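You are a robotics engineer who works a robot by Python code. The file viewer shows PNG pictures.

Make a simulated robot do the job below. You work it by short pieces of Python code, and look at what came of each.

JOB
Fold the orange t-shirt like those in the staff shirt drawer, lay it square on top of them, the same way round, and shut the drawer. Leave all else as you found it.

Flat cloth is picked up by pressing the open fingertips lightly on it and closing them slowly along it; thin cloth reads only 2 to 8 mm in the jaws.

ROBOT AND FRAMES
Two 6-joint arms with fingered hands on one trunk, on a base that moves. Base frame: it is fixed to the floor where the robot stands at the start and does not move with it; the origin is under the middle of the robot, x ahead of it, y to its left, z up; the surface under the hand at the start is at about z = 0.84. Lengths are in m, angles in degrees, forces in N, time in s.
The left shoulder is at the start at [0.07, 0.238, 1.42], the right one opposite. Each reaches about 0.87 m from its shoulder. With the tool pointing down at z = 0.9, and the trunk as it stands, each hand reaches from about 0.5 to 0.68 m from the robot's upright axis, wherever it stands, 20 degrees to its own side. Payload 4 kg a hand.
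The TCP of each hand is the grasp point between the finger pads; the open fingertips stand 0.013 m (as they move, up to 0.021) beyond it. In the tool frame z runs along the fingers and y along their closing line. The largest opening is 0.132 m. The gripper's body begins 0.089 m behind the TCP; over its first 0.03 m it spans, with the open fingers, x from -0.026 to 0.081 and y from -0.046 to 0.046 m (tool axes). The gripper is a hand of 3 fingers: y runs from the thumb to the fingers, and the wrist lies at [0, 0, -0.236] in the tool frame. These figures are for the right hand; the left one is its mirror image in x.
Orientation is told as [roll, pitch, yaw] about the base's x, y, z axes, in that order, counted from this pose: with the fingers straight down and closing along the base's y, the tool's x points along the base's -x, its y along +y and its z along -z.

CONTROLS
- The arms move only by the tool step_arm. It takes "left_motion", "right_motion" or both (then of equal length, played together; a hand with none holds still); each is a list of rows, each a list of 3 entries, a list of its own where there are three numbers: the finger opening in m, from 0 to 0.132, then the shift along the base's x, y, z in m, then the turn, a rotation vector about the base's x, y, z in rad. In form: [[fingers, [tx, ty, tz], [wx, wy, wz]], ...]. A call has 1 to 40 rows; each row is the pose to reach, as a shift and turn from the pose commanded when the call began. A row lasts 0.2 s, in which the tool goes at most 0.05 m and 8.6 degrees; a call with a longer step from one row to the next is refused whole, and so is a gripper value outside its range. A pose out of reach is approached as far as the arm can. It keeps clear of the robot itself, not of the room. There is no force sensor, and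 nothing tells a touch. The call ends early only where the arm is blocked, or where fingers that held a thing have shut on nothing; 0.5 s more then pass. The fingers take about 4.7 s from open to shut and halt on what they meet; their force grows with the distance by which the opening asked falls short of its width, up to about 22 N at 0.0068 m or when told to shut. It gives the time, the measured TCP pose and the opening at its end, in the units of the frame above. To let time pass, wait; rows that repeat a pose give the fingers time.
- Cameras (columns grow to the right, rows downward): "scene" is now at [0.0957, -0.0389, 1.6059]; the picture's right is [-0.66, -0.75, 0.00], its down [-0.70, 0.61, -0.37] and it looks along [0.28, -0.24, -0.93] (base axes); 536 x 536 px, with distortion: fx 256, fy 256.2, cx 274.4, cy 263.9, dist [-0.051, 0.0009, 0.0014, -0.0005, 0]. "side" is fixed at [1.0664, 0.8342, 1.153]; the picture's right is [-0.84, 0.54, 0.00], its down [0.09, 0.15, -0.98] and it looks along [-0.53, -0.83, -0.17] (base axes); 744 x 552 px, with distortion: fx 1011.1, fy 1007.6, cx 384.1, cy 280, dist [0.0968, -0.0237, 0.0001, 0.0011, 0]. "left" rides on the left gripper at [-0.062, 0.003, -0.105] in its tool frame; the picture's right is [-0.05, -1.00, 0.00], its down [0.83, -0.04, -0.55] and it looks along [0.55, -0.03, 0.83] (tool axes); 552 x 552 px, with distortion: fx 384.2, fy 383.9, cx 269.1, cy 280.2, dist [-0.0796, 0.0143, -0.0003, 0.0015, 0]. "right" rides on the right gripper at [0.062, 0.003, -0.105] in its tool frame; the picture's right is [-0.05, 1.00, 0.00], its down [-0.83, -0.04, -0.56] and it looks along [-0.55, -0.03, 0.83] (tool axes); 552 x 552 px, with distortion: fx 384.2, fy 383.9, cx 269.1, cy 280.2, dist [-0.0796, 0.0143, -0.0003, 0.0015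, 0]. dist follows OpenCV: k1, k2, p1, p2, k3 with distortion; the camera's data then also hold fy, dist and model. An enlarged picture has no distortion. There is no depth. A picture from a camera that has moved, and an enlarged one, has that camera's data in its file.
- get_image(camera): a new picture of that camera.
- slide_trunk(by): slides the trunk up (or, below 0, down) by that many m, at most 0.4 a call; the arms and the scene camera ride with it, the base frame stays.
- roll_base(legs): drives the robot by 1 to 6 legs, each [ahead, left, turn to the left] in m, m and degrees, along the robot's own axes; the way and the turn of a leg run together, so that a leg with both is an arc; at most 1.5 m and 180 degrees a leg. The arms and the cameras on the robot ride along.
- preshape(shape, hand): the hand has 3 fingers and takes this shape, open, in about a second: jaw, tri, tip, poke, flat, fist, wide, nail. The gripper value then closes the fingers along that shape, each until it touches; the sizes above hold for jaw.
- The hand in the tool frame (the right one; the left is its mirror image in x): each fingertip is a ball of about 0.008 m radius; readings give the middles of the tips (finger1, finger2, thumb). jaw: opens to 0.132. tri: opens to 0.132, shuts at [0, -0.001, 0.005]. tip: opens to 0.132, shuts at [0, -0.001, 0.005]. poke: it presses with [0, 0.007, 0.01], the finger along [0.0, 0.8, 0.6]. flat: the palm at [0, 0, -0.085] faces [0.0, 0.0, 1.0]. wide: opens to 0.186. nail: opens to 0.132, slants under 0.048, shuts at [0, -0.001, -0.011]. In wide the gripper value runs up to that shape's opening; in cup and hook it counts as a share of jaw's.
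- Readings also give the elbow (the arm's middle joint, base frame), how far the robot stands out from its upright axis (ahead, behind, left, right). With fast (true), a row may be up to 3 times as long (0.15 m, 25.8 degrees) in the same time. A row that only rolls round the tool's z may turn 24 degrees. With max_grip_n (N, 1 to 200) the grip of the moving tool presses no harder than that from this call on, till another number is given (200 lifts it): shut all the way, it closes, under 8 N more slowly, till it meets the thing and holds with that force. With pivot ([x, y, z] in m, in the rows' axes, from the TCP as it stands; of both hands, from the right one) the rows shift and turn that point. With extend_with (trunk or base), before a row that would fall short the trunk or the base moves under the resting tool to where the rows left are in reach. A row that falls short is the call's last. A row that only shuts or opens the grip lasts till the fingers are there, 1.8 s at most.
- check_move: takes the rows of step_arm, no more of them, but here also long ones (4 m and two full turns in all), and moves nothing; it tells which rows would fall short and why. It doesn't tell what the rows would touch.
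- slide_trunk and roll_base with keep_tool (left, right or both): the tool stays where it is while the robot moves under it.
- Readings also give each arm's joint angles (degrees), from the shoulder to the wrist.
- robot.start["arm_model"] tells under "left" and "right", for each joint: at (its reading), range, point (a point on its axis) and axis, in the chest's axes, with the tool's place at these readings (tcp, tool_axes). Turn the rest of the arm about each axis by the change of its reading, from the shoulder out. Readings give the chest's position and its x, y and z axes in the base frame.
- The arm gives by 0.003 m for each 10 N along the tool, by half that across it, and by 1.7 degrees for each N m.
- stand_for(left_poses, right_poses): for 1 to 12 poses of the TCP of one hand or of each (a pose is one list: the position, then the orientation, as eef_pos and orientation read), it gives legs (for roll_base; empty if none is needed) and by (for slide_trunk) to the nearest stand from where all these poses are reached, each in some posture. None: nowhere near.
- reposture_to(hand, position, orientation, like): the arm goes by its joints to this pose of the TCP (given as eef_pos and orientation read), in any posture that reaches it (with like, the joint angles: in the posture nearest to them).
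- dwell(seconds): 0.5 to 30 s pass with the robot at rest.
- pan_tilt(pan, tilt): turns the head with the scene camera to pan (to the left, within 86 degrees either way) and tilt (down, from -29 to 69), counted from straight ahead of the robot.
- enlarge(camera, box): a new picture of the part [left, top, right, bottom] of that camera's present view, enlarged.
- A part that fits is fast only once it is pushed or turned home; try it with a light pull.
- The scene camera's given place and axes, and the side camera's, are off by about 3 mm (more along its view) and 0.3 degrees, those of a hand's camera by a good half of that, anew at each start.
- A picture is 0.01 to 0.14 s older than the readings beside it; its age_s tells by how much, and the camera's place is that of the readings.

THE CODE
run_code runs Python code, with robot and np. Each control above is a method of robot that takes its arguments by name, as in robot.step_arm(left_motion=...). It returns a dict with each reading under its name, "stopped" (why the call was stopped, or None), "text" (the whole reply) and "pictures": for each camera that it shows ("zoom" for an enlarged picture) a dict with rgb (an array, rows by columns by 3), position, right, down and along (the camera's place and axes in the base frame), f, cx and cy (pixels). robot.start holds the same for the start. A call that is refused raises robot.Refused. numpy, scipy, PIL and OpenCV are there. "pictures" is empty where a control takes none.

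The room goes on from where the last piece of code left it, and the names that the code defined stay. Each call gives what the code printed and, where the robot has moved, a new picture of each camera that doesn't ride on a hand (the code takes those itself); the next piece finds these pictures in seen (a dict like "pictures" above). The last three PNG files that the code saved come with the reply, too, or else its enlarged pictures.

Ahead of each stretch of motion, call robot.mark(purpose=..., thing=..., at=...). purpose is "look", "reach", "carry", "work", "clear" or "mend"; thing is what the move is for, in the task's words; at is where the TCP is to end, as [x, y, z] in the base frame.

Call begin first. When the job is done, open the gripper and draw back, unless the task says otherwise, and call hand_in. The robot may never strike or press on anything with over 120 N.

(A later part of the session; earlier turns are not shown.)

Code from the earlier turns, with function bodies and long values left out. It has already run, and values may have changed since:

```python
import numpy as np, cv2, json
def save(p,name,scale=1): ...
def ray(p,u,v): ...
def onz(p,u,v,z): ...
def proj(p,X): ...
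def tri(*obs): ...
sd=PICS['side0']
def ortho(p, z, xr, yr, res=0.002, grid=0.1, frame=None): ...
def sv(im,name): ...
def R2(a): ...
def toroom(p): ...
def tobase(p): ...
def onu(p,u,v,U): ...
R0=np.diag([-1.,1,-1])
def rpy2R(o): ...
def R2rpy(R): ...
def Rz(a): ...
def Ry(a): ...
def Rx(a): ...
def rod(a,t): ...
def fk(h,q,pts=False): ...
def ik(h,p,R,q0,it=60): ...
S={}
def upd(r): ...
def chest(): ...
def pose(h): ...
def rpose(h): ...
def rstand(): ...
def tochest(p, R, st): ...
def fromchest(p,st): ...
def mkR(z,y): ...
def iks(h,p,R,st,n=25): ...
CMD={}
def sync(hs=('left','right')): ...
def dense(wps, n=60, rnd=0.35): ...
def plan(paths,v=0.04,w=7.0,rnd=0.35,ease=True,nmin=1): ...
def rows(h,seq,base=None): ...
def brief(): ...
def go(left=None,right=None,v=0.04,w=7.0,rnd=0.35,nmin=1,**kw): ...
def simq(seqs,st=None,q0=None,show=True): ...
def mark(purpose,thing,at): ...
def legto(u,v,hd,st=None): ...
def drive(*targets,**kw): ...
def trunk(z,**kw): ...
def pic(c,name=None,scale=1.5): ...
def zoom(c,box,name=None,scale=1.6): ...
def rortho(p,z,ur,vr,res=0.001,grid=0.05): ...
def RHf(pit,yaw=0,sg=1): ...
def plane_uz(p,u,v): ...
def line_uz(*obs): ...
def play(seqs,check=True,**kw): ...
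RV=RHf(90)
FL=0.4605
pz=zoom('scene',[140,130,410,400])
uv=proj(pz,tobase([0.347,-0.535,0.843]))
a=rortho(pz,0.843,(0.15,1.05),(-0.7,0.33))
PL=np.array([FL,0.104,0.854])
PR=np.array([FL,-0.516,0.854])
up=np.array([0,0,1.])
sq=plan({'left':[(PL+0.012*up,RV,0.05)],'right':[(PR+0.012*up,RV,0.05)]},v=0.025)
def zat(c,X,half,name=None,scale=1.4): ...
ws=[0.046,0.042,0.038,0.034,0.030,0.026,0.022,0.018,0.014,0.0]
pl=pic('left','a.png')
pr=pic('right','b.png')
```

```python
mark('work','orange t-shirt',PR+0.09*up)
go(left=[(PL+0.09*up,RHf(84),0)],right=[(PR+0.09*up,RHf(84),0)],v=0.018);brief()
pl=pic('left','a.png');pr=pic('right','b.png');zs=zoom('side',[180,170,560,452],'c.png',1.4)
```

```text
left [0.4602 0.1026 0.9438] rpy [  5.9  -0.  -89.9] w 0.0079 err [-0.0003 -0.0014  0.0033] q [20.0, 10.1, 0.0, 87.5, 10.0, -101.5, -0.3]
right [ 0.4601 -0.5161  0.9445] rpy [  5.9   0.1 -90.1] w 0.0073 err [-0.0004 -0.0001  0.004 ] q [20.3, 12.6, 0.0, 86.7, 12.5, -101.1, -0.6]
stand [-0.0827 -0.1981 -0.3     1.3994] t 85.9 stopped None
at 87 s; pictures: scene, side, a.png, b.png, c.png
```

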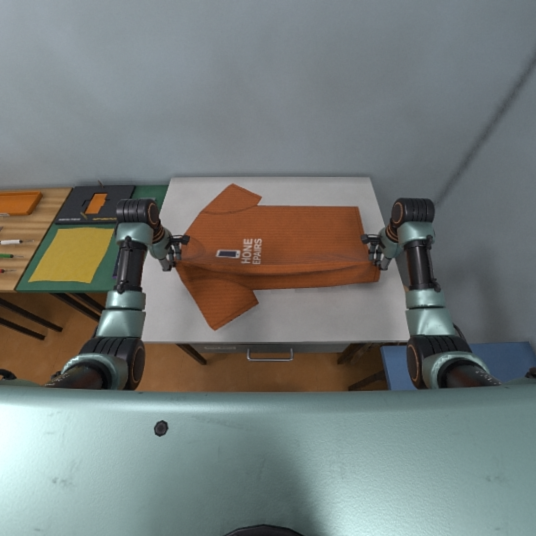

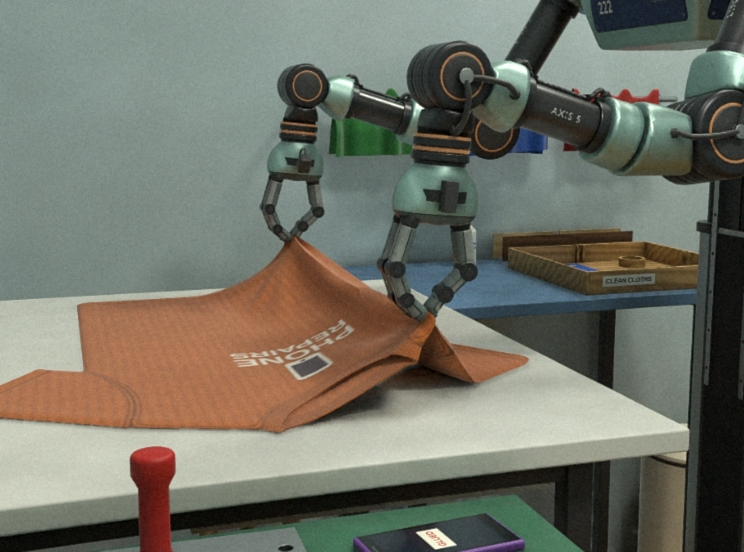

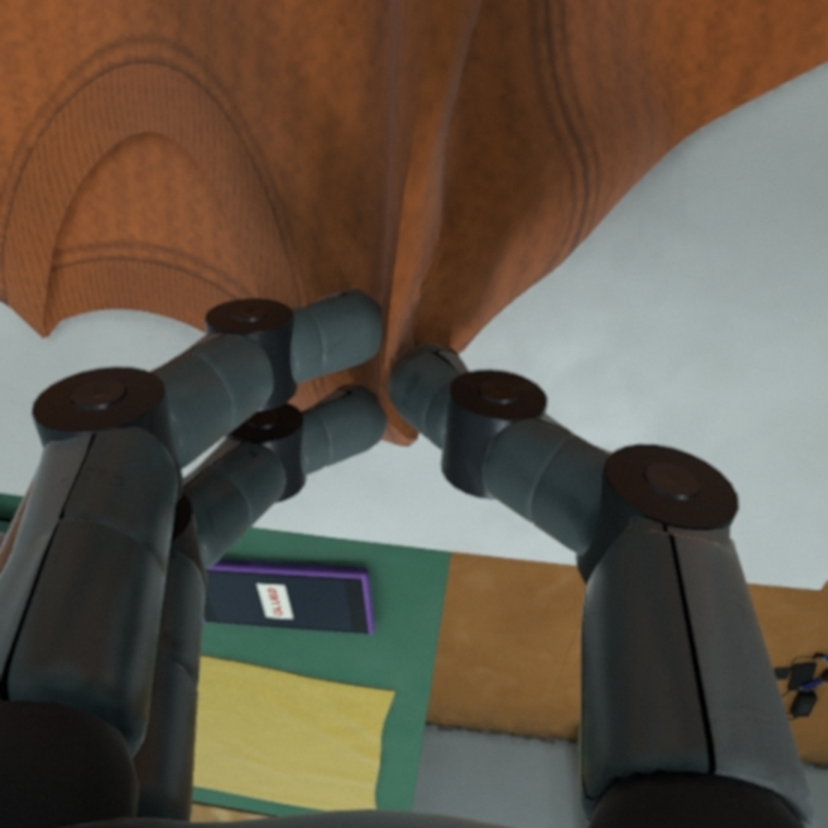

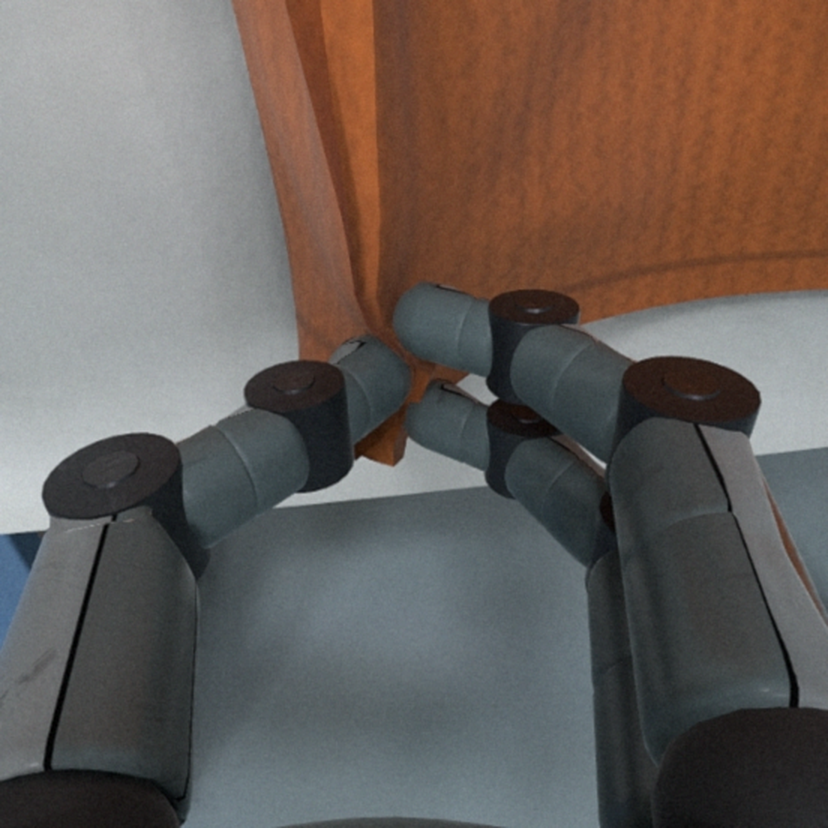

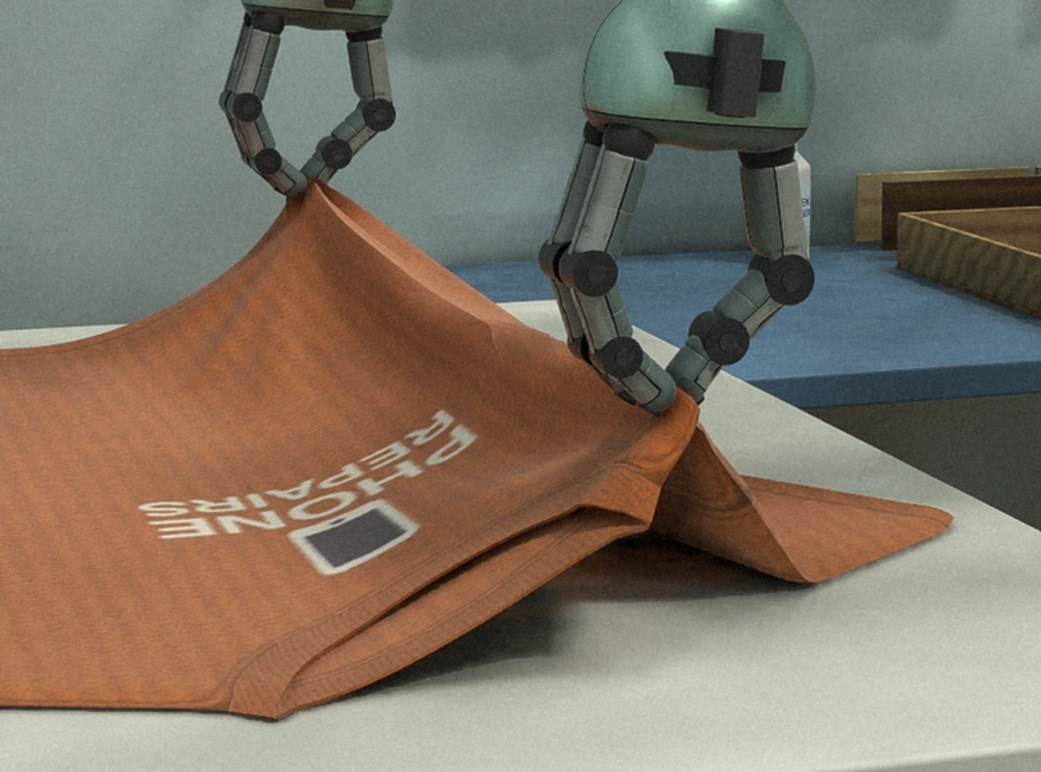

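```python
sync()
VL,VR=0.108,-0.522
def both(u,z,pit,w=0.0,vl=None,vr=None): return (np.array([u,VL if vl is None else vl,z]),RHf(pit),w),(np.array([u,VR if vr is None else vr,z]),RHf(pit),w)
def path2(*wp):
    b=[both(*x) for x in wp];return {'left':[x[0] for x in b],'right':[x[1] for x in b]}
sq=plan(path2((0.46,1.12,62),(0.455,1.385,24)),v=0.026);simq(sq)
mark('work','orange t-shirt',[0.455,VR,1.385])
play(sq);brief()
pl=pic('left','a.png');pr=pic('right','b.png')
```

```text
left n 19 maxerr 0.0000 maxstep 5.3 min [  17.   10.    0.   88.   10. -109.   -0.] max [ 33.  46.   0. 141.  37. -96.  34.] end [ 33.  46.   0. 141.  37. -96.  34.]
right n 19 maxerr 0.0000 maxstep 5.3 min [  17.   13.    0.   87.   12. -107.   -1.] max [ 30.  57.   0. 139.  43. -86.  40.] end [ 30.  57.   0. 139.  43. -86.  40.]
left [0.4546 0.1094 1.3854] rpy [ 66.1   0.1 -90.1] w 0.0068 err [-0.0004  0.0014  0.0004] q [32.8, 47.2, 0.0, 140.6, 37.9, -95.0, 34.6]
right [ 0.4553 -0.5208  1.3847] rpy [ 65.9  -0.2 -89.9] w 0.007 err [ 0.0003  0.0012 -0.0003] q [30.1, 57.5, 0.0, 139.4, 43.2, -87.0, 39.6]
stand [-0.0827 -0.1981 -0.3     1.3994] t 91.6 stopped None
at 92 s; pictures: scene, side, a.png, b.png
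```

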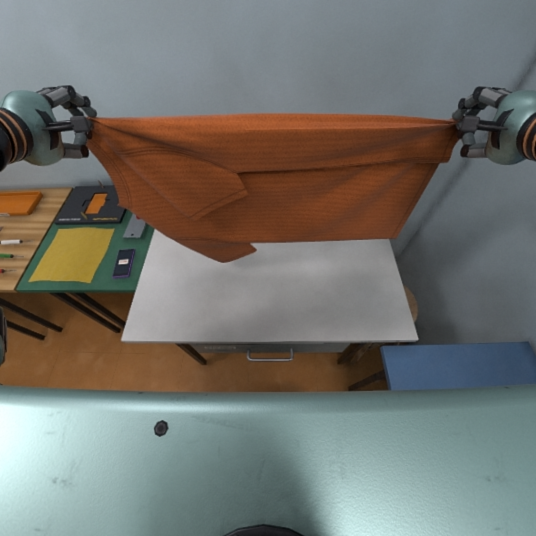

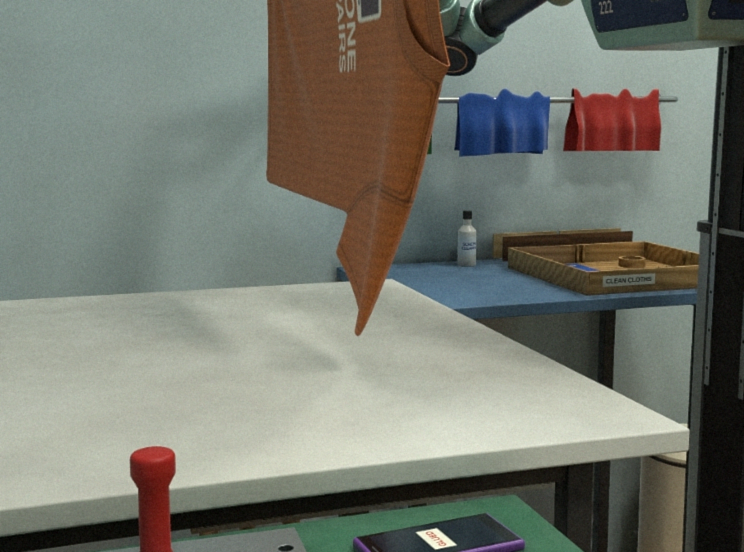

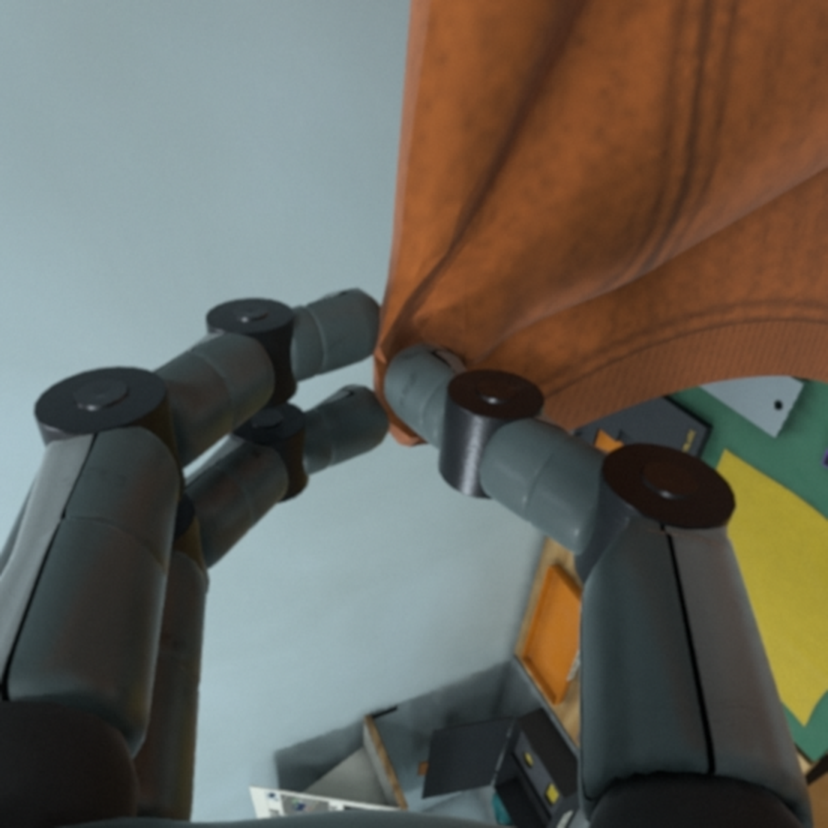

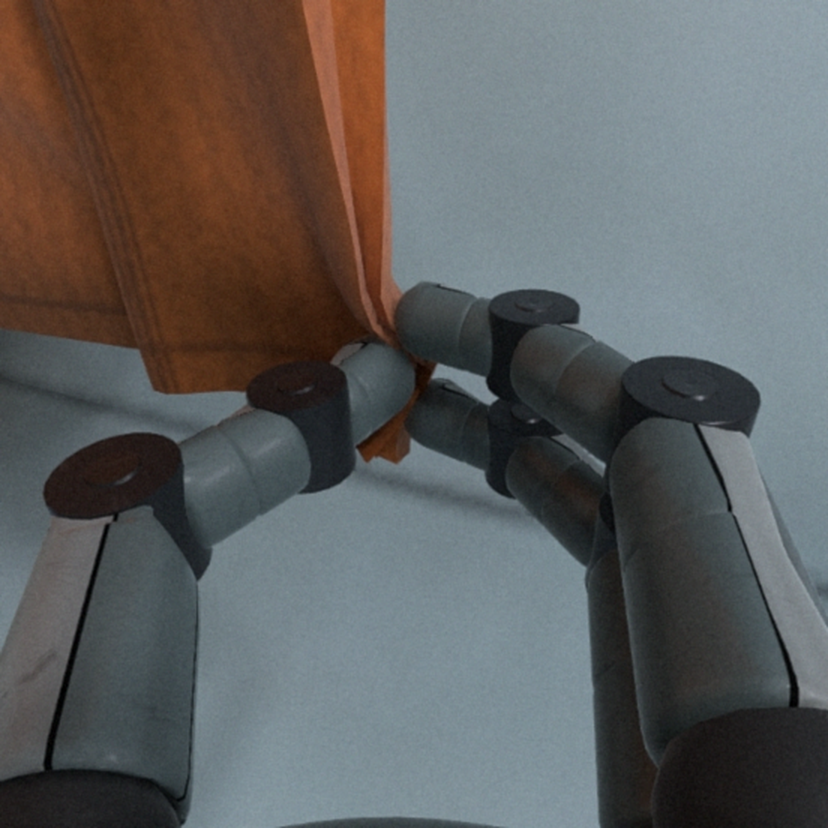

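```python
ps=seen['scene']
X,e=tri((ps,223,262),(sd,359,335));print('tip',toroom(X),e)
mark('work','orange t-shirt',[0.19,VR,1.385])
drive((-0.345,-0.198,0));brief()
```

```text
tip [ 0.4908 -0.0303  0.8848] [0.0003, 0.0003]
left [0.1874 0.1105 1.3859] rpy [ 66.2   0.1 -89.9] w 0.0068 err [0. 0. 0.] q [32.8, 47.1, 0.0, 140.5, 37.9, -95.0, 34.5]
right [ 0.1909 -0.5196  1.3855] rpy [ 66.1  -0.2 -89.7] w 0.007 err [0. 0. 0.] q [30.0, 57.4, 0.0, 139.4, 43.0, -86.8, 39.6]
stand [-0.35   -0.1989  0.2     1.3994] t 94.9 stopped None
at 95 s; pictures: scene, side
```

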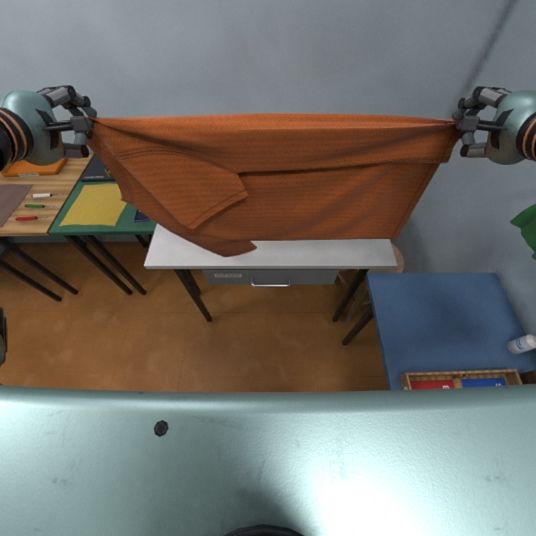

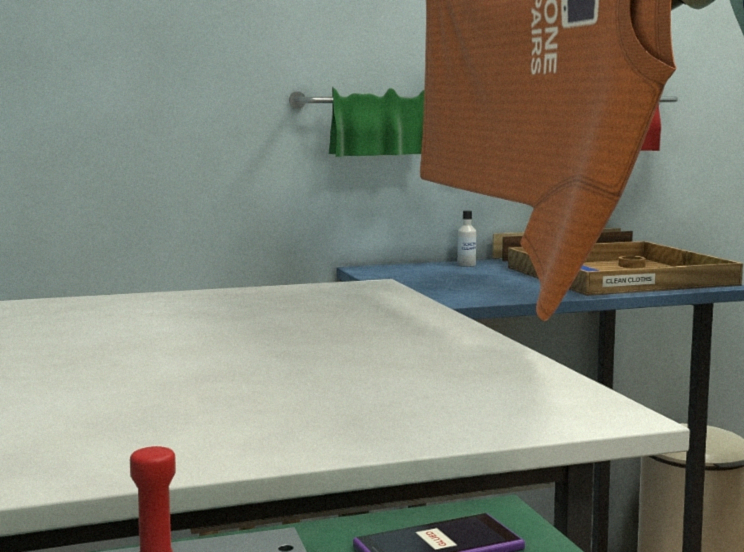

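```python
ps=pic('scene');pd_=pic('side')
def tipof(p,box):
    im=p['rgb'].astype(int)[box[1]:box[3],box[0]:box[2]];m=(im[...,0]>1.5*im[...,1])&(im[...,1]>1.3*im[...,2])&(im[...,0]>60)
    y,x=np.nonzero(m);k=y>=y.max()-1;return box[0]+x[k].mean(),box[1]+y.max()
X,e=tri((ps,*tipof(ps,(190,200,260,266))),(pd_,*tipof(pd_,(500,296,580,345))));print('tip',toroom(X),e)
VL,VR=0.175,-0.455
sq=plan(path2((0.185,1.285,34,0,0.17,-0.46),(0.45,1.055,48)),v=0.022,rnd=0.25);simq(sq)
mark('work','orange t-shirt',[0.45,VR,1.055])
play(sq);brief()
pl=pic('scene','a.png',2)
```

```text
tip [ 0.2211 -0.0298  0.8882] [0.0021, 0.0021]
left n 23 maxerr 0.0028 maxstep 21.1 min [  4.  14.   0.  45.  17. -95. -12.] max [ 51.  90.   0. 140.  48. -55.  59.] end [ 51.  14.   0.  45.  17. -55. -12.]
right n 23 maxerr 0.0000 maxstep 7.8 min [  22.    2.    0.   53.    3. -105.   -1.] max [ 47.  57.   0. 141.  43. -58.  40.] end [ 47.   2.   0.  53.   3. -58.  -1.]
left hand would fall short: row 5, 6 (row 5: the arm can't take that pose from this posture; short by 0.019 m and 2.0 degrees; another posture of the arm reaches the last pose; with extend_with the robot looks for a place from which the rows are in reach)
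left fingertips at the last pose, as now bent (base frame): [[0.488, 0.042, 1.057], [0.492, 0.066, 1.057], [0.477, 0.057, 1.048]]
right fingertips at the last pose, as now bent (base frame): [[0.333, -0.543, 1.057], [0.329, -0.567, 1.057], [0.32, -0.552, 1.05]]
Traceback (most recent call last):
  File "code33", line 9, in <module>
    play(sq);brief()
    ~~~~^^^^
  File "code22", line 7, in play
    if 'fall short' in t and 'would fall short' in t: print(t);raise RuntimeError('check failed at part %d'%i0)
                                                               ^^^^^^^^^^^^^^^^^^^^^^^^^^^^^^^^^^^^^^^^^^^^^^^^
RuntimeError: check failed at part 0
at 99 s; pictures: scene, side
```

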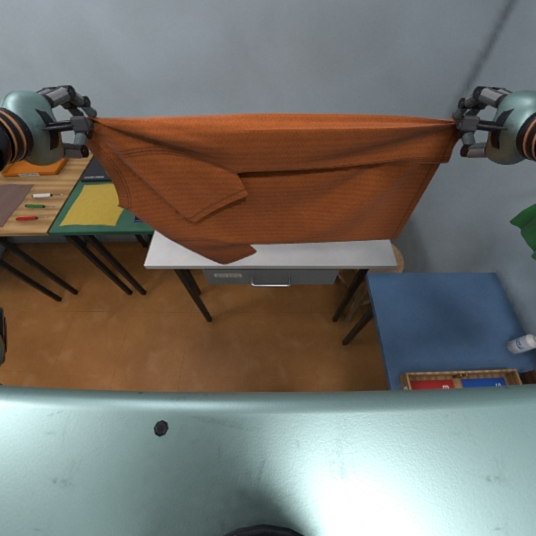

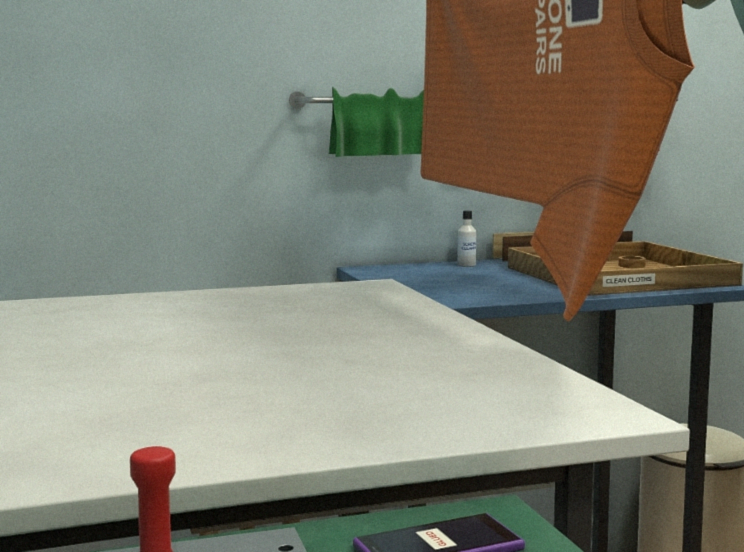

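```python
mark('work','orange t-shirt',[0.45,-0.457,1.055])
drive((-0.352,-0.135,0));brief()
VL=CMD['left'][0][1];VR=CMD['right'][0][1];print(VL,VR)
sq=plan(path2((0.19,1.28,33),(0.45,1.055,48)),v=0.022,rnd=0.25);simq(sq)
play(sq);brief()
pl=pic('scene','a.png',2)
```

```text
left [0.1876 0.1771 1.3837] rpy [ 66.1  -0.1 -90. ] w 0.0068 err [0. 0. 0.] q [32.7, 47.2, 0.0, 140.5, 37.9, -95.0, 34.6]
right [ 0.1892 -0.4528  1.3865] rpy [ 66.1  -0.4 -89.8] w 0.007 err [0. 0. 0.] q [30.1, 57.4, 0.0, 139.4, 43.0, -86.9, 39.6]
stand [-0.3489 -0.1337  0.1     1.3994] t 100.1 stopped None
0.17713021334679024 -0.45276160802150806
left n 22 maxerr 0.0000 maxstep 8.1 min [ 19.   8.   0.  51.   9. -95.  -6.] max [ 48.  48.   0. 140.  38. -58.  35.] end [ 48.   8.   0.  51.   9. -58.  -6.]
right n 22 maxerr 0.0000 maxstep 8.1 min [ 17.   9.   0.  51.  10. -88.  -6.] max [ 48.  57.   0. 140.  43. -57.  40.] end [ 48.   9.   0.  51.  10. -57.  -6.]
left [0.4506 0.1711 1.056 ] rpy [ 42.1   0.3 -90.3] w 0.0066 err [ 0.0006 -0.006   0.001 ] q [47.0, 7.6, 0.0, 53.6, 8.9, -58.5, -5.6]
right [ 0.4501 -0.4589  1.0526] rpy [ 42.2   0.4 -90. ] w 0.0068 err [ 0.0001 -0.0061 -0.0024] q [47.2, 9.2, 0.0, 52.3, 11.3, -57.6, -6.6]
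stand [-0.3489 -0.134   0.1     1.3993] t 105.5 stopped None
at 106 s; pictures: scene, side, a.png
```

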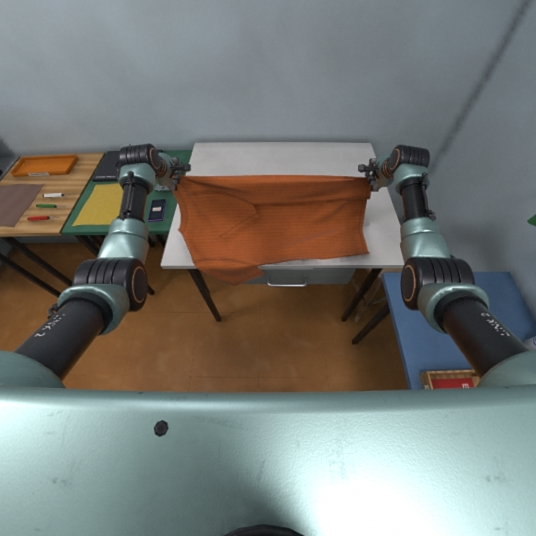

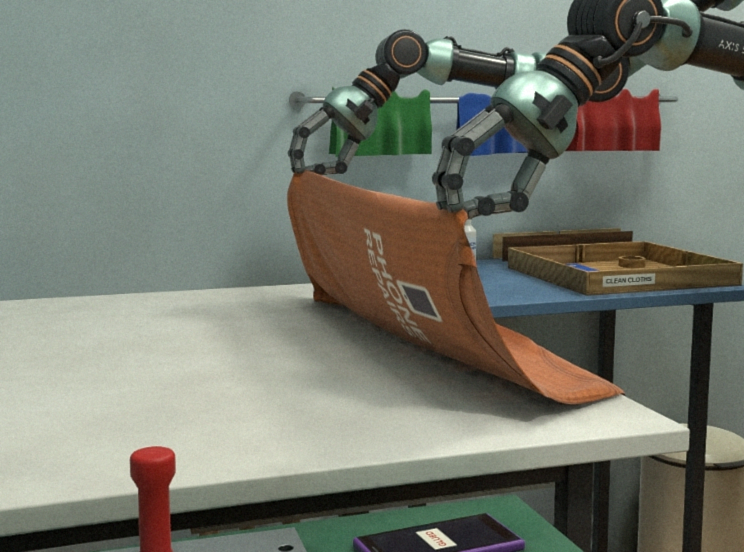

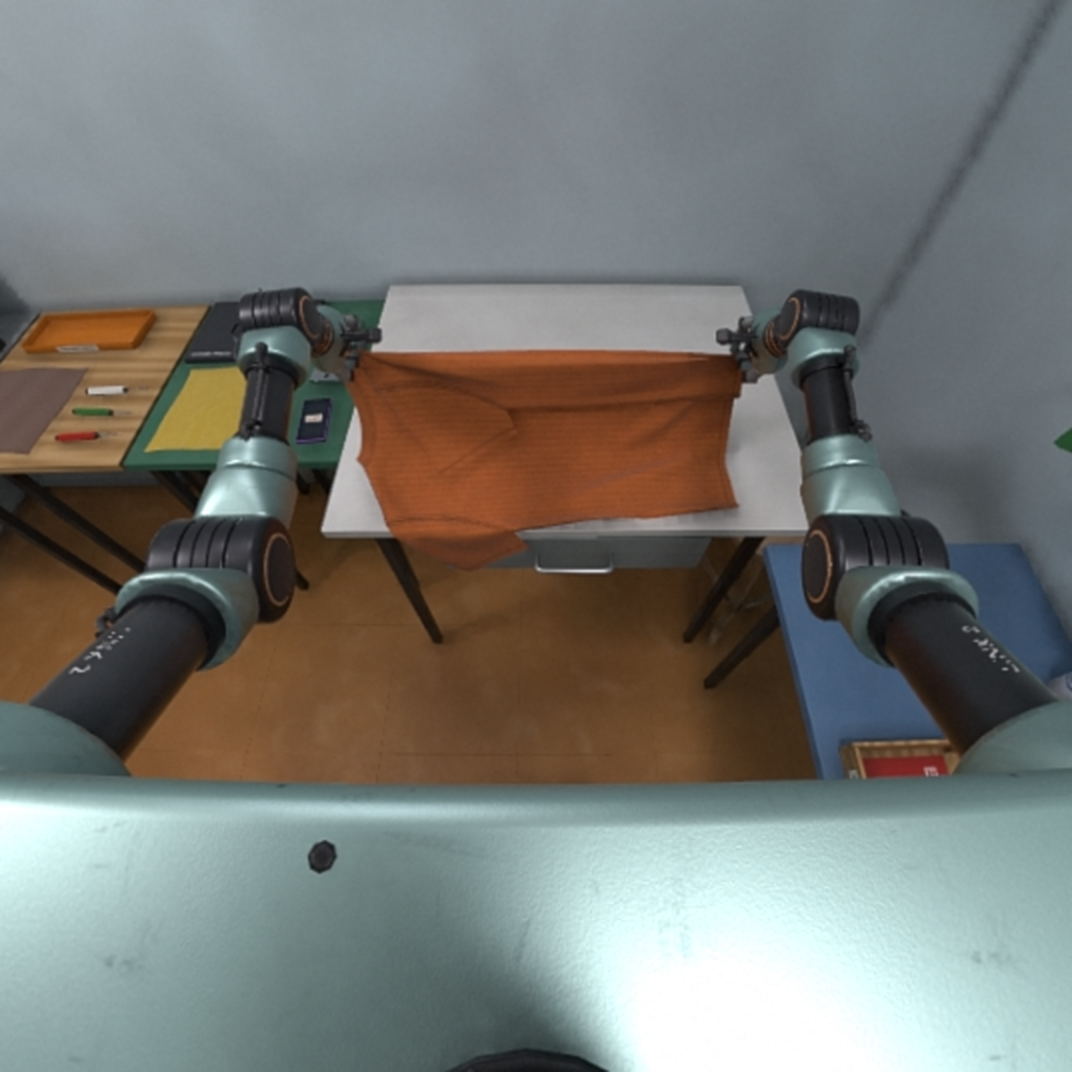

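```python
mark('work','orange t-shirt',[0.715,-0.459,0.868])
drive((0.02,-0.14,0),keep_tool='both');brief()
VL,VR=0.171,-0.459
sq=plan(path2((0.63,0.905,62),(0.71,0.872,68)),v=0.018);simq(sq)
play(sq);brief()
def top(name='a.png',z=0.846,box=(100,90,440,430),ur=(0.15,1.0),vr=(-0.66,0.32)):
    global pz
    pz=zoom('scene',box);sv(rortho(pz,z,ur,vr),name);return pz
top();pl=pic('left','b.png');pr=pic('right','c.png')
```

```text
left [0.4494 0.1703 1.0566] rpy [ 42.1   0.3 -90.5] w 0.0066 err [0. 0. 0.] q [-27.0, 53.1, 0.0, 140.3, 18.3, -64.4, 42.8]
right [ 0.4476 -0.4594  1.054 ] rpy [ 42.3   0.4 -90.2] w 0.0068 err [0. 0. 0.] q [-27.0, 52.1, 0.0, 139.8, 18.4, -63.8, 42.3]
stand [ 0.0174 -0.1447 -0.6     1.3994] t 114.5 stopped None
left n 20 maxerr 0.0000 maxstep 9.0 min [-27.   8.   0.  40.   9. -74.  -7.] max [ 40.  53.   0. 140.  20. -58.  43.] end [ 40.   8.   0.  40.   9. -58.  -7.]
right n 20 maxerr 0.0000 maxstep 9.6 min [-27.   7.   0.  36.   8. -74.  -7.] max [ 42.  52.   0. 140.  20. -57.  42.] end [ 42.   7.   0.  36.   8. -57.  -7.]
left [0.7109 0.1708 0.8718] rpy [ 22.1  -0.2 -90. ] w 0.0066 err [ 0.0009 -0.0002 -0.0002] q [39.2, 7.9, 0.0, 41.3, 9.0, -58.7, -6.8]
right [ 0.7109 -0.459   0.871 ] rpy [ 22.    0.1 -90.2] w 0.0066 err [ 0.0009 -0.     -0.001 ] q [40.2, 7.5, 0.0, 39.5, 8.5, -58.0, -6.9]
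stand [ 0.0173 -0.1447 -0.6     1.3995] t 119.9 stopped None
at 120 s; pictures: scene, side, a.png, b.png, c.png
```

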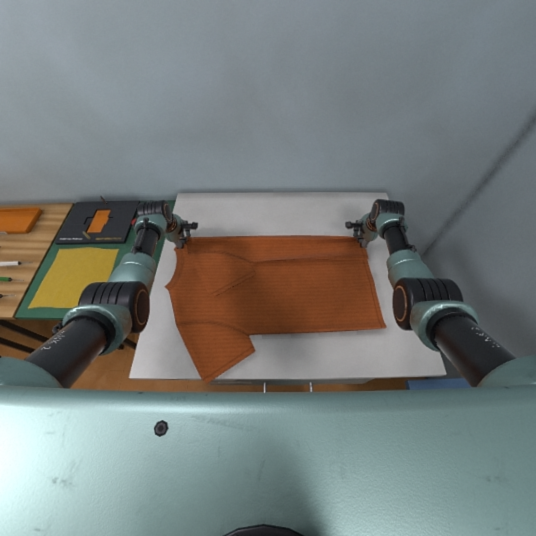

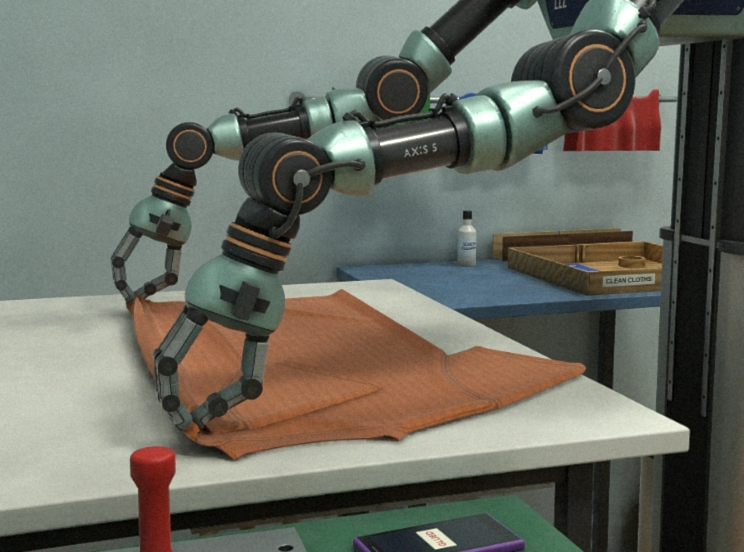

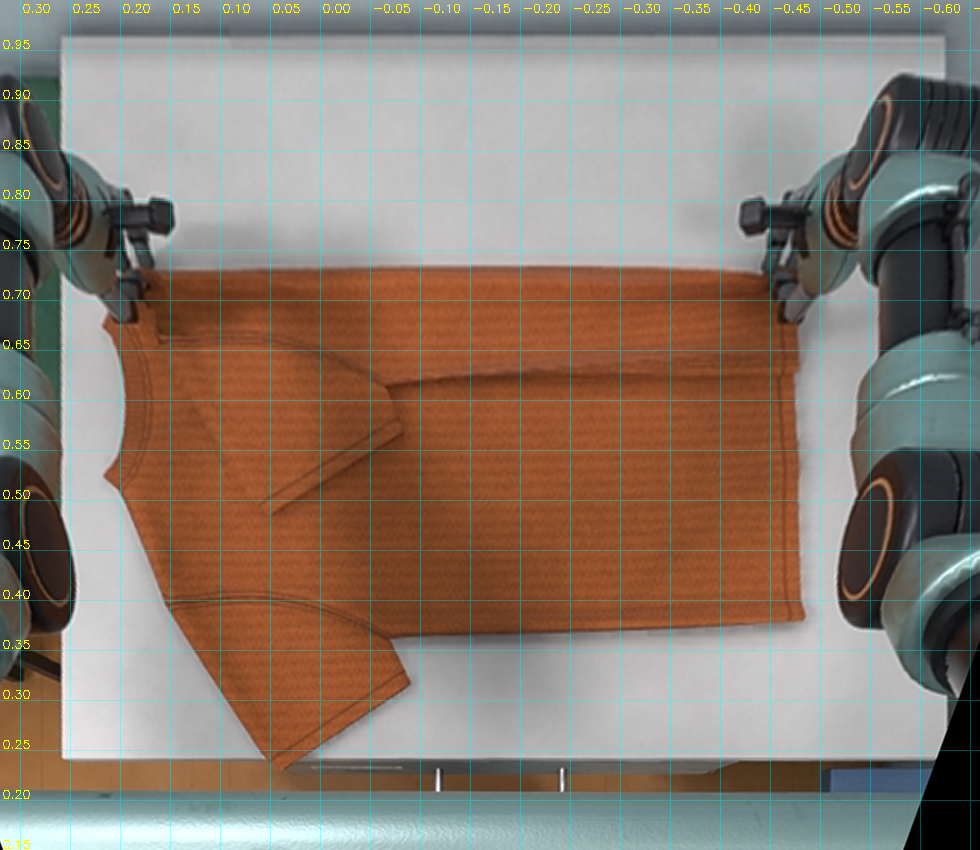

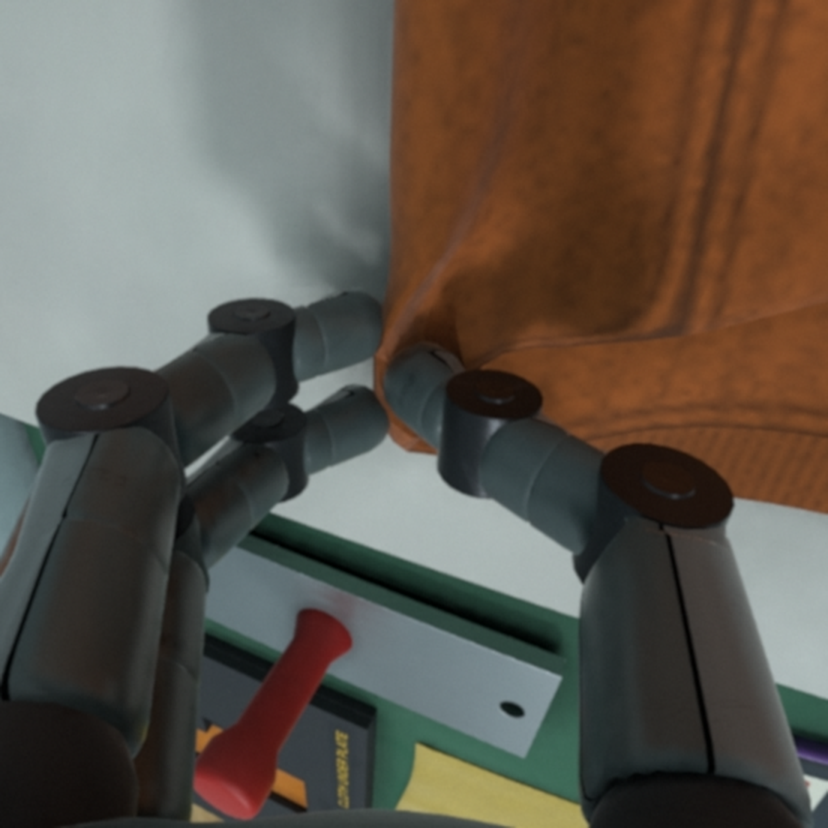

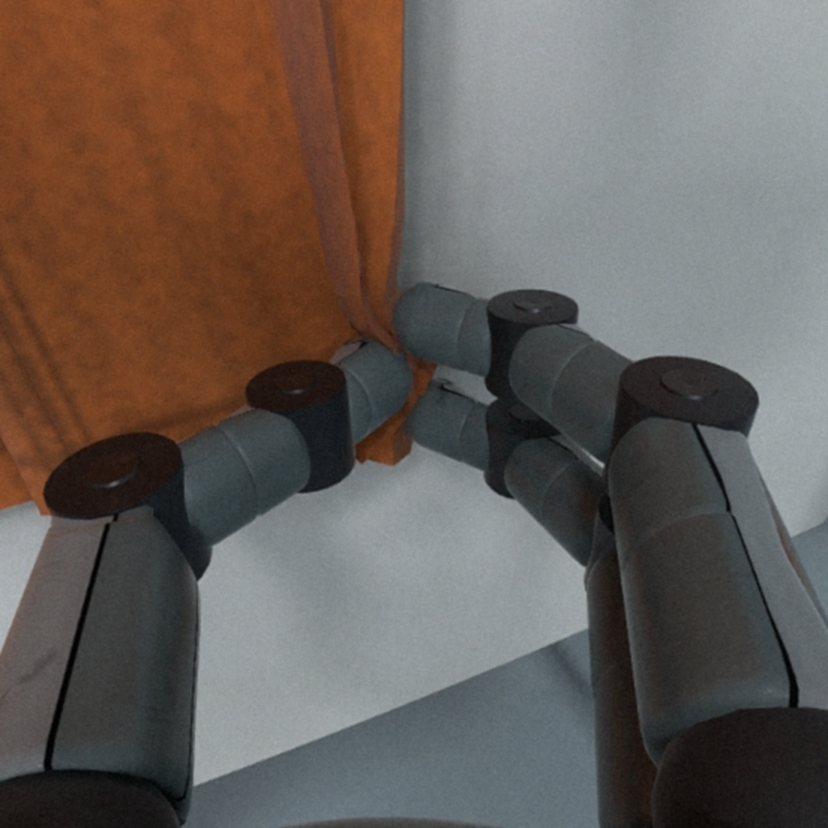

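```python
mark('clear','orange t-shirt',[0.60,-0.459,0.96])
def seq2(*wp):
    b=[both(*x) for x in wp];return {'left':[x[0] for x in b],'right':[x[1] for x in b]}
play(seq2((0.713,0.868,68,0.0),(0.713,0.868,68,0.022),(0.713,0.872,68,0.027),(0.712,0.88,68,0.032)))
sq=plan(path2((0.70,0.93,70,0.036),(0.56,0.96,84,0.04)),v=0.035);simq(sq)
play(sq);brief()
top();pl=pic('left','b.png');pr=pic('right','c.png')
```

```text
left n 7 maxerr 0.0000 maxstep 10.3 min [  20.    8.    0.   43.    9. -103.   -6.] max [ 39.  13.   0.  89.  13. -60.   0.] end [  20.   13.    0.   89.   13. -103.    0.]
right n 7 maxerr 0.0000 maxstep 10.6 min [  21.    7.    0.   41.    8. -103.   -7.] max [ 40.  11.   0.  88.  11. -60.  -1.] end [  21.   11.    0.   88.   11. -103.   -1.]
left [0.5603 0.1707 0.9601] rpy [  6.    0.1 -90.1] w 0.0383 err [ 0.0003 -0.0003  0.0001] q [20.3, 12.8, 0.0, 89.6, 12.6, -103.8, 0.1]
right [ 0.5601 -0.4591  0.9601] rpy [  6.   -0.1 -90.1] w 0.0385 err [ 0.0001 -0.0001  0.0001] q [20.7, 12.2, 0.0, 89.1, 12.1, -103.7, -0.4]
stand [ 0.0173 -0.1447 -0.6     1.3994] t 123.7 stopped None
at 124 s; pictures: scene, side, a.png, b.png, c.png
```

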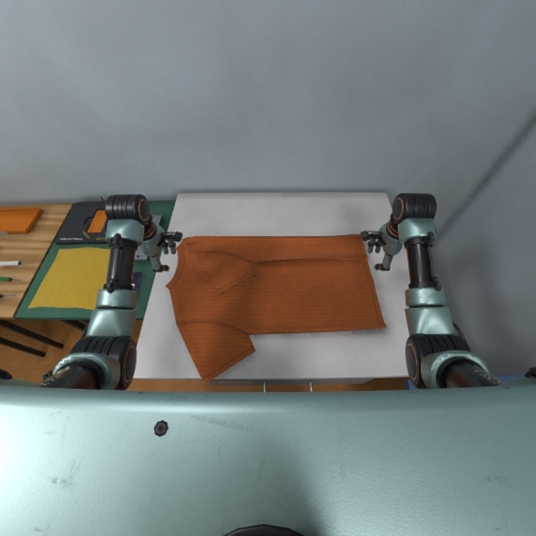

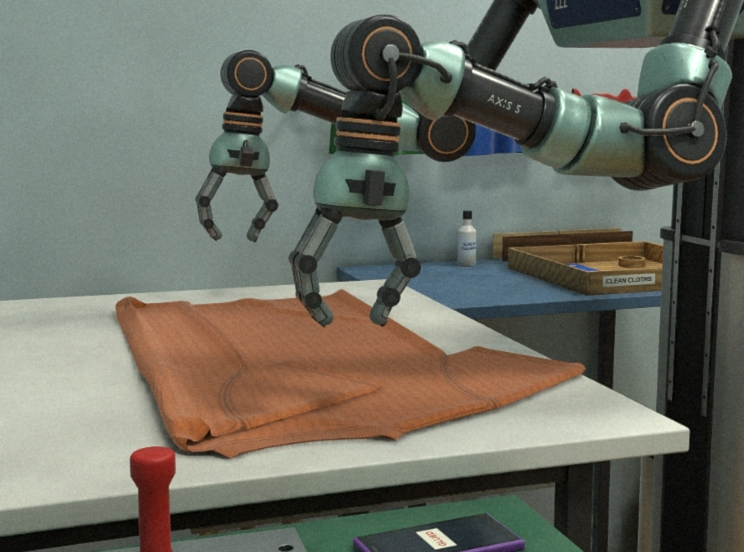

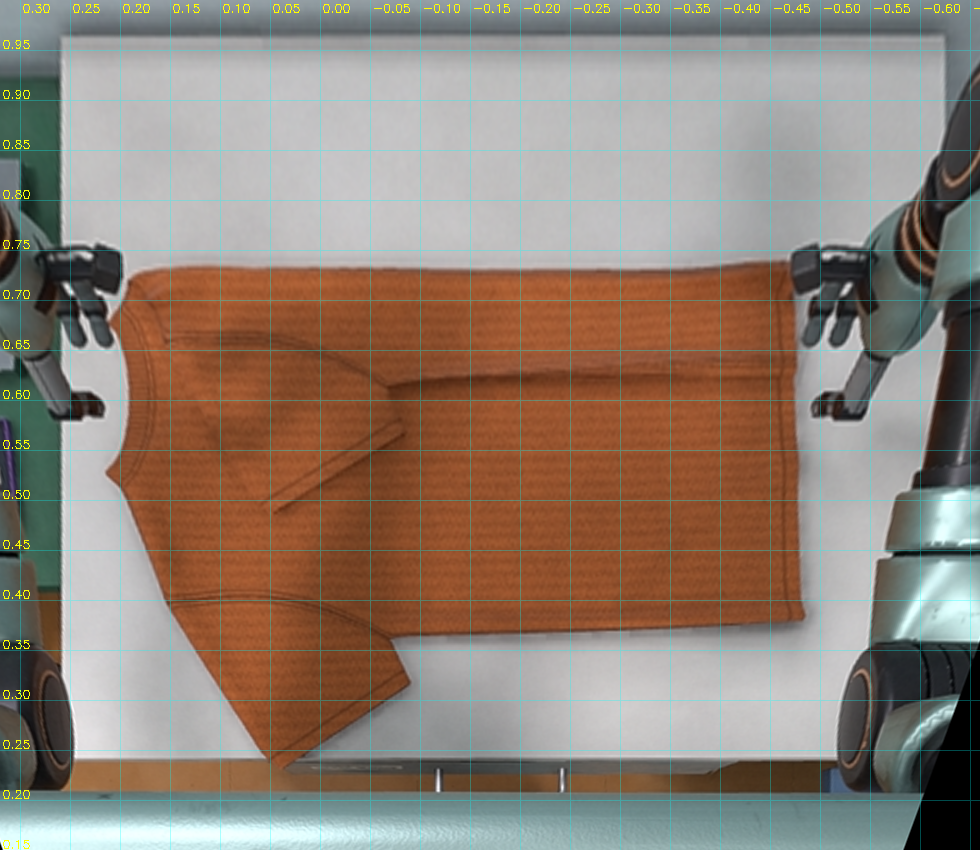

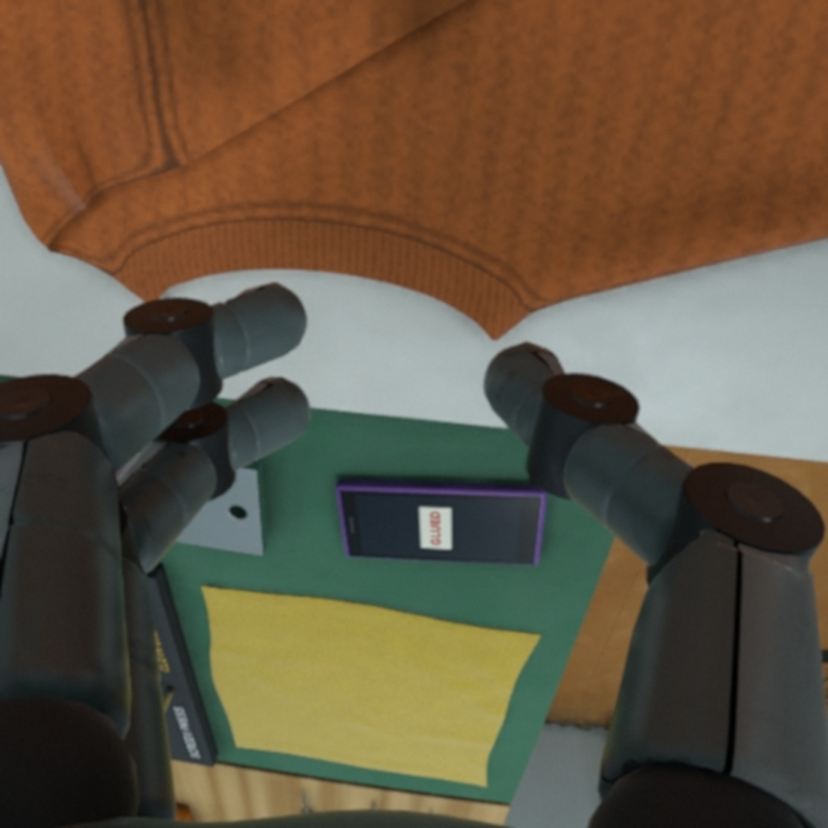

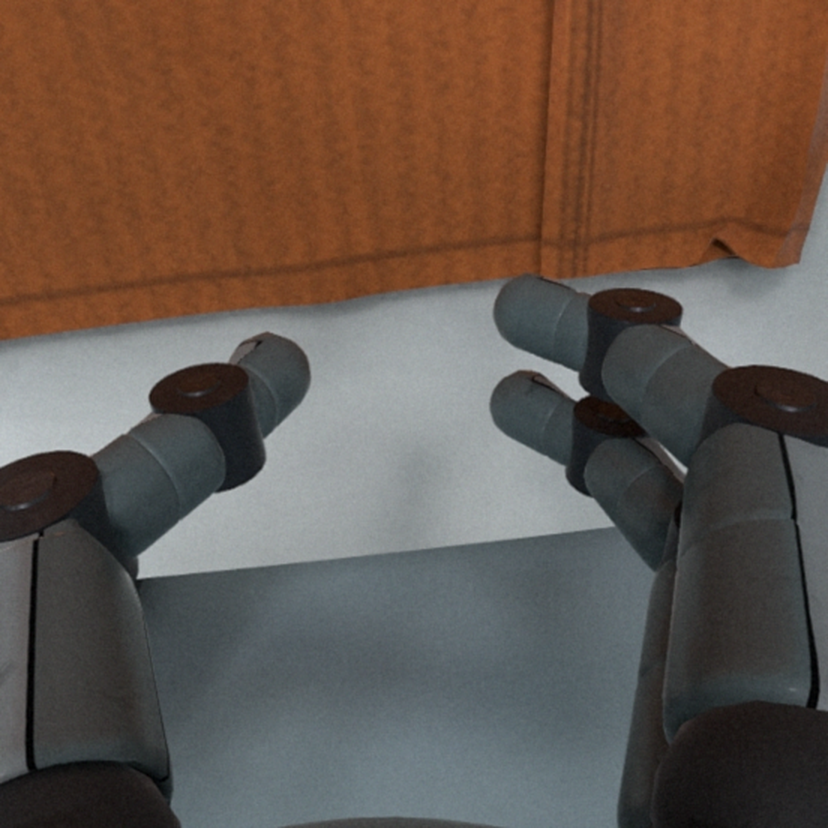

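```python
def onv(p,u,v,V):
    o,w=ray(p,u,v);o=toroom(o);w=toroom(w);return o+w*(V-o[1])/w[1]
print('column',[onv(sd,678,300,V) for V in (-0.05,-0.1,-0.145,-0.22)])
def RP(pit,yaw=0): return Ry(pit-90)@Rz(yaw)@R0   # pit 90 = straight down, <90 points ahead
print(RP(60)[:,2],np.abs(RP(60,-90)-RHf(60)).max())
ST2=np.array([0.055,-0.212,0,1.40])
FE=0.468
SL=np.array([0.277,0.028]);SR=np.array([0.398,-0.447])
def arc(u0,v,z0,z1,p0,p1,n=16,fl=0.8):
    u1=2*FE-u0-0.008;c=(u0+u1)/2;r=(u1-u0)/2;out=[]
    for t in np.linspace(0,1,n+1)[1:]:
        th=np.pi*(t-np.sin(2*np.pi*t)/(2*np.pi)*0.5)
        out.append((np.array([c-r*np.cos(th),v,z0+(z1-z0)*t+fl*r*np.sin(th)]),RP(np.interp(t,[0,0.5,1],[90,p0,p1])),0.0))
    return out
sq={'left':[(np.r_[SL,0.93],RP(90),0.04),(np.r_[SL,0.853],RP(90),0.04)]+arc(SL[0],SL[1],0.855,0.876,86,90,fl=0.7),'right':[(np.r_[SR,0.93],RP(90),0.04),(np.r_[SR,0.853],RP(90),0.04)]+arc(SR[0],SR[1]+0.012,0.855,0.87,100,112)}
Q=simq(sq,ST2,{'left':[-20,0,0,110,0,-90,90],'right':[-20,0,0,110,0,-90,-90]});print(Q['left'].round(0),Q['right'].round(0))
zs=zoom('side',[300,260,600,440],'a.png',1.4)
zs=zoom('scene',[300,270,410,380],'b.png',1.6)
```

```text
column [array([ 0.0485, -0.05  ,  0.896 ]), array([ 0.0139, -0.1   ,  0.8846]), array([-0.0173, -0.145 ,  0.8743]), array([-0.0691, -0.22  ,  0.8571])]
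[ 0.5    0.    -0.866] 2.220446049250313e-16
left n 18 maxerr 0.0300 maxstep 29.1 min [ -37.    0.    0.   52.    0. -115.   90.] max [ 36.   1.   0. 139.   1. -87.  91.] end [ 36.   0.   0.  52.   0. -87.  90.]
right n 18 maxerr 0.0099 maxstep 21.1 min [ -20.   -3.    0.   59.   -3. -115.  -91.] max [ 28.   0.   0. 122.   0. -90. -89.] end [  28.   -2.    0.   59.   -1. -109.  -89.]
[[ -20.    0.    0.  110.    0.  -90.   90.]
 [ -36.    1.    0.  139.    1. -103.   91.]
 [ -36.    0.    0.  125.    0.  -89.   90.]
 [ -37.    1.    0.  128.    0.  -91.   90.]
 [ -36.    1.    0.  131.    0.  -94.   90.]
 [ -35.    1.    0.  134.    0.  -98.   90.]
 [ -32.    1.    0.  137.    1. -103.   90.]
 [ -26.    1.    0.  138.    1. -109.   91.]
 [ -17.    1.    0.  136.    1. -115.   90.]
 [  -7.    1.    0.  130.    1. -115.   90.]
 [   2.    0.    0.  122.    0. -115.   90.]
 [  11.    0.    0.  110.    0. -115.   90.]
 [  18.    0.    0.   97.    0. -113.   90.]
 [  24.    0.    0.   85.    0. -107.   90.]
 [  28.    0.    0.   75.    0. -101.   90.]
 [  31.    0.    0.   67.    0.  -96.   90.]
 [  33.    0.    0.   61.    0.  -93.   90.]
 [  34.    0.    0.   56.    0.  -90.   90.]
 [  36.    0.    0.   52.    0.  -87.   90.]] [[ -20.    0.    0.  110.    0.  -90.  -90.]
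 [ -11.   -1.    0.  122.   -0. -111.  -90.]
 [ -13.   -0.    0.  110.   -0.  -97.  -90.]
 [ -12.   -3.    0.  111.   -3. -100.  -91.]
 [ -11.   -3.    0.  111.   -3. -102.  -91.]
 [ -10.   -3.    0.  111.   -3. -105.  -91.]
 [  -8.   -3.    0.  111.   -3. -108.  -91.]
 [  -5.   -3.    0.  110.   -3. -111.  -91.]
 [  -2.   -3.    0.  108.   -3. -114.  -91.]
 [   2.   -3.    0.  104.   -3. -115.  -91.]
 [   7.   -3.    0.  100.   -3. -115.  -90.]
 [  11.   -2.    0.   94.   -2. -115.  -90.]
 [  15.   -2.    0.   88.   -2. -115.  -90.]
 [  18.   -2.    0.   81.   -2. -114.  -90.]
 [  21.   -2.    0.   76.   -2. -113.  -90.]
 [  23.   -2.    0.   71.   -1. -112.  -89.]
 [  25.   -2.    0.   67.   -1. -111.  -89.]
 [  27.   -2.    0.   63.   -1. -110.  -89.]
 [  28.   -2.    0.   59.   -1. -109.  -89.]]
at 124 s; pictures: a.png, b.png
```

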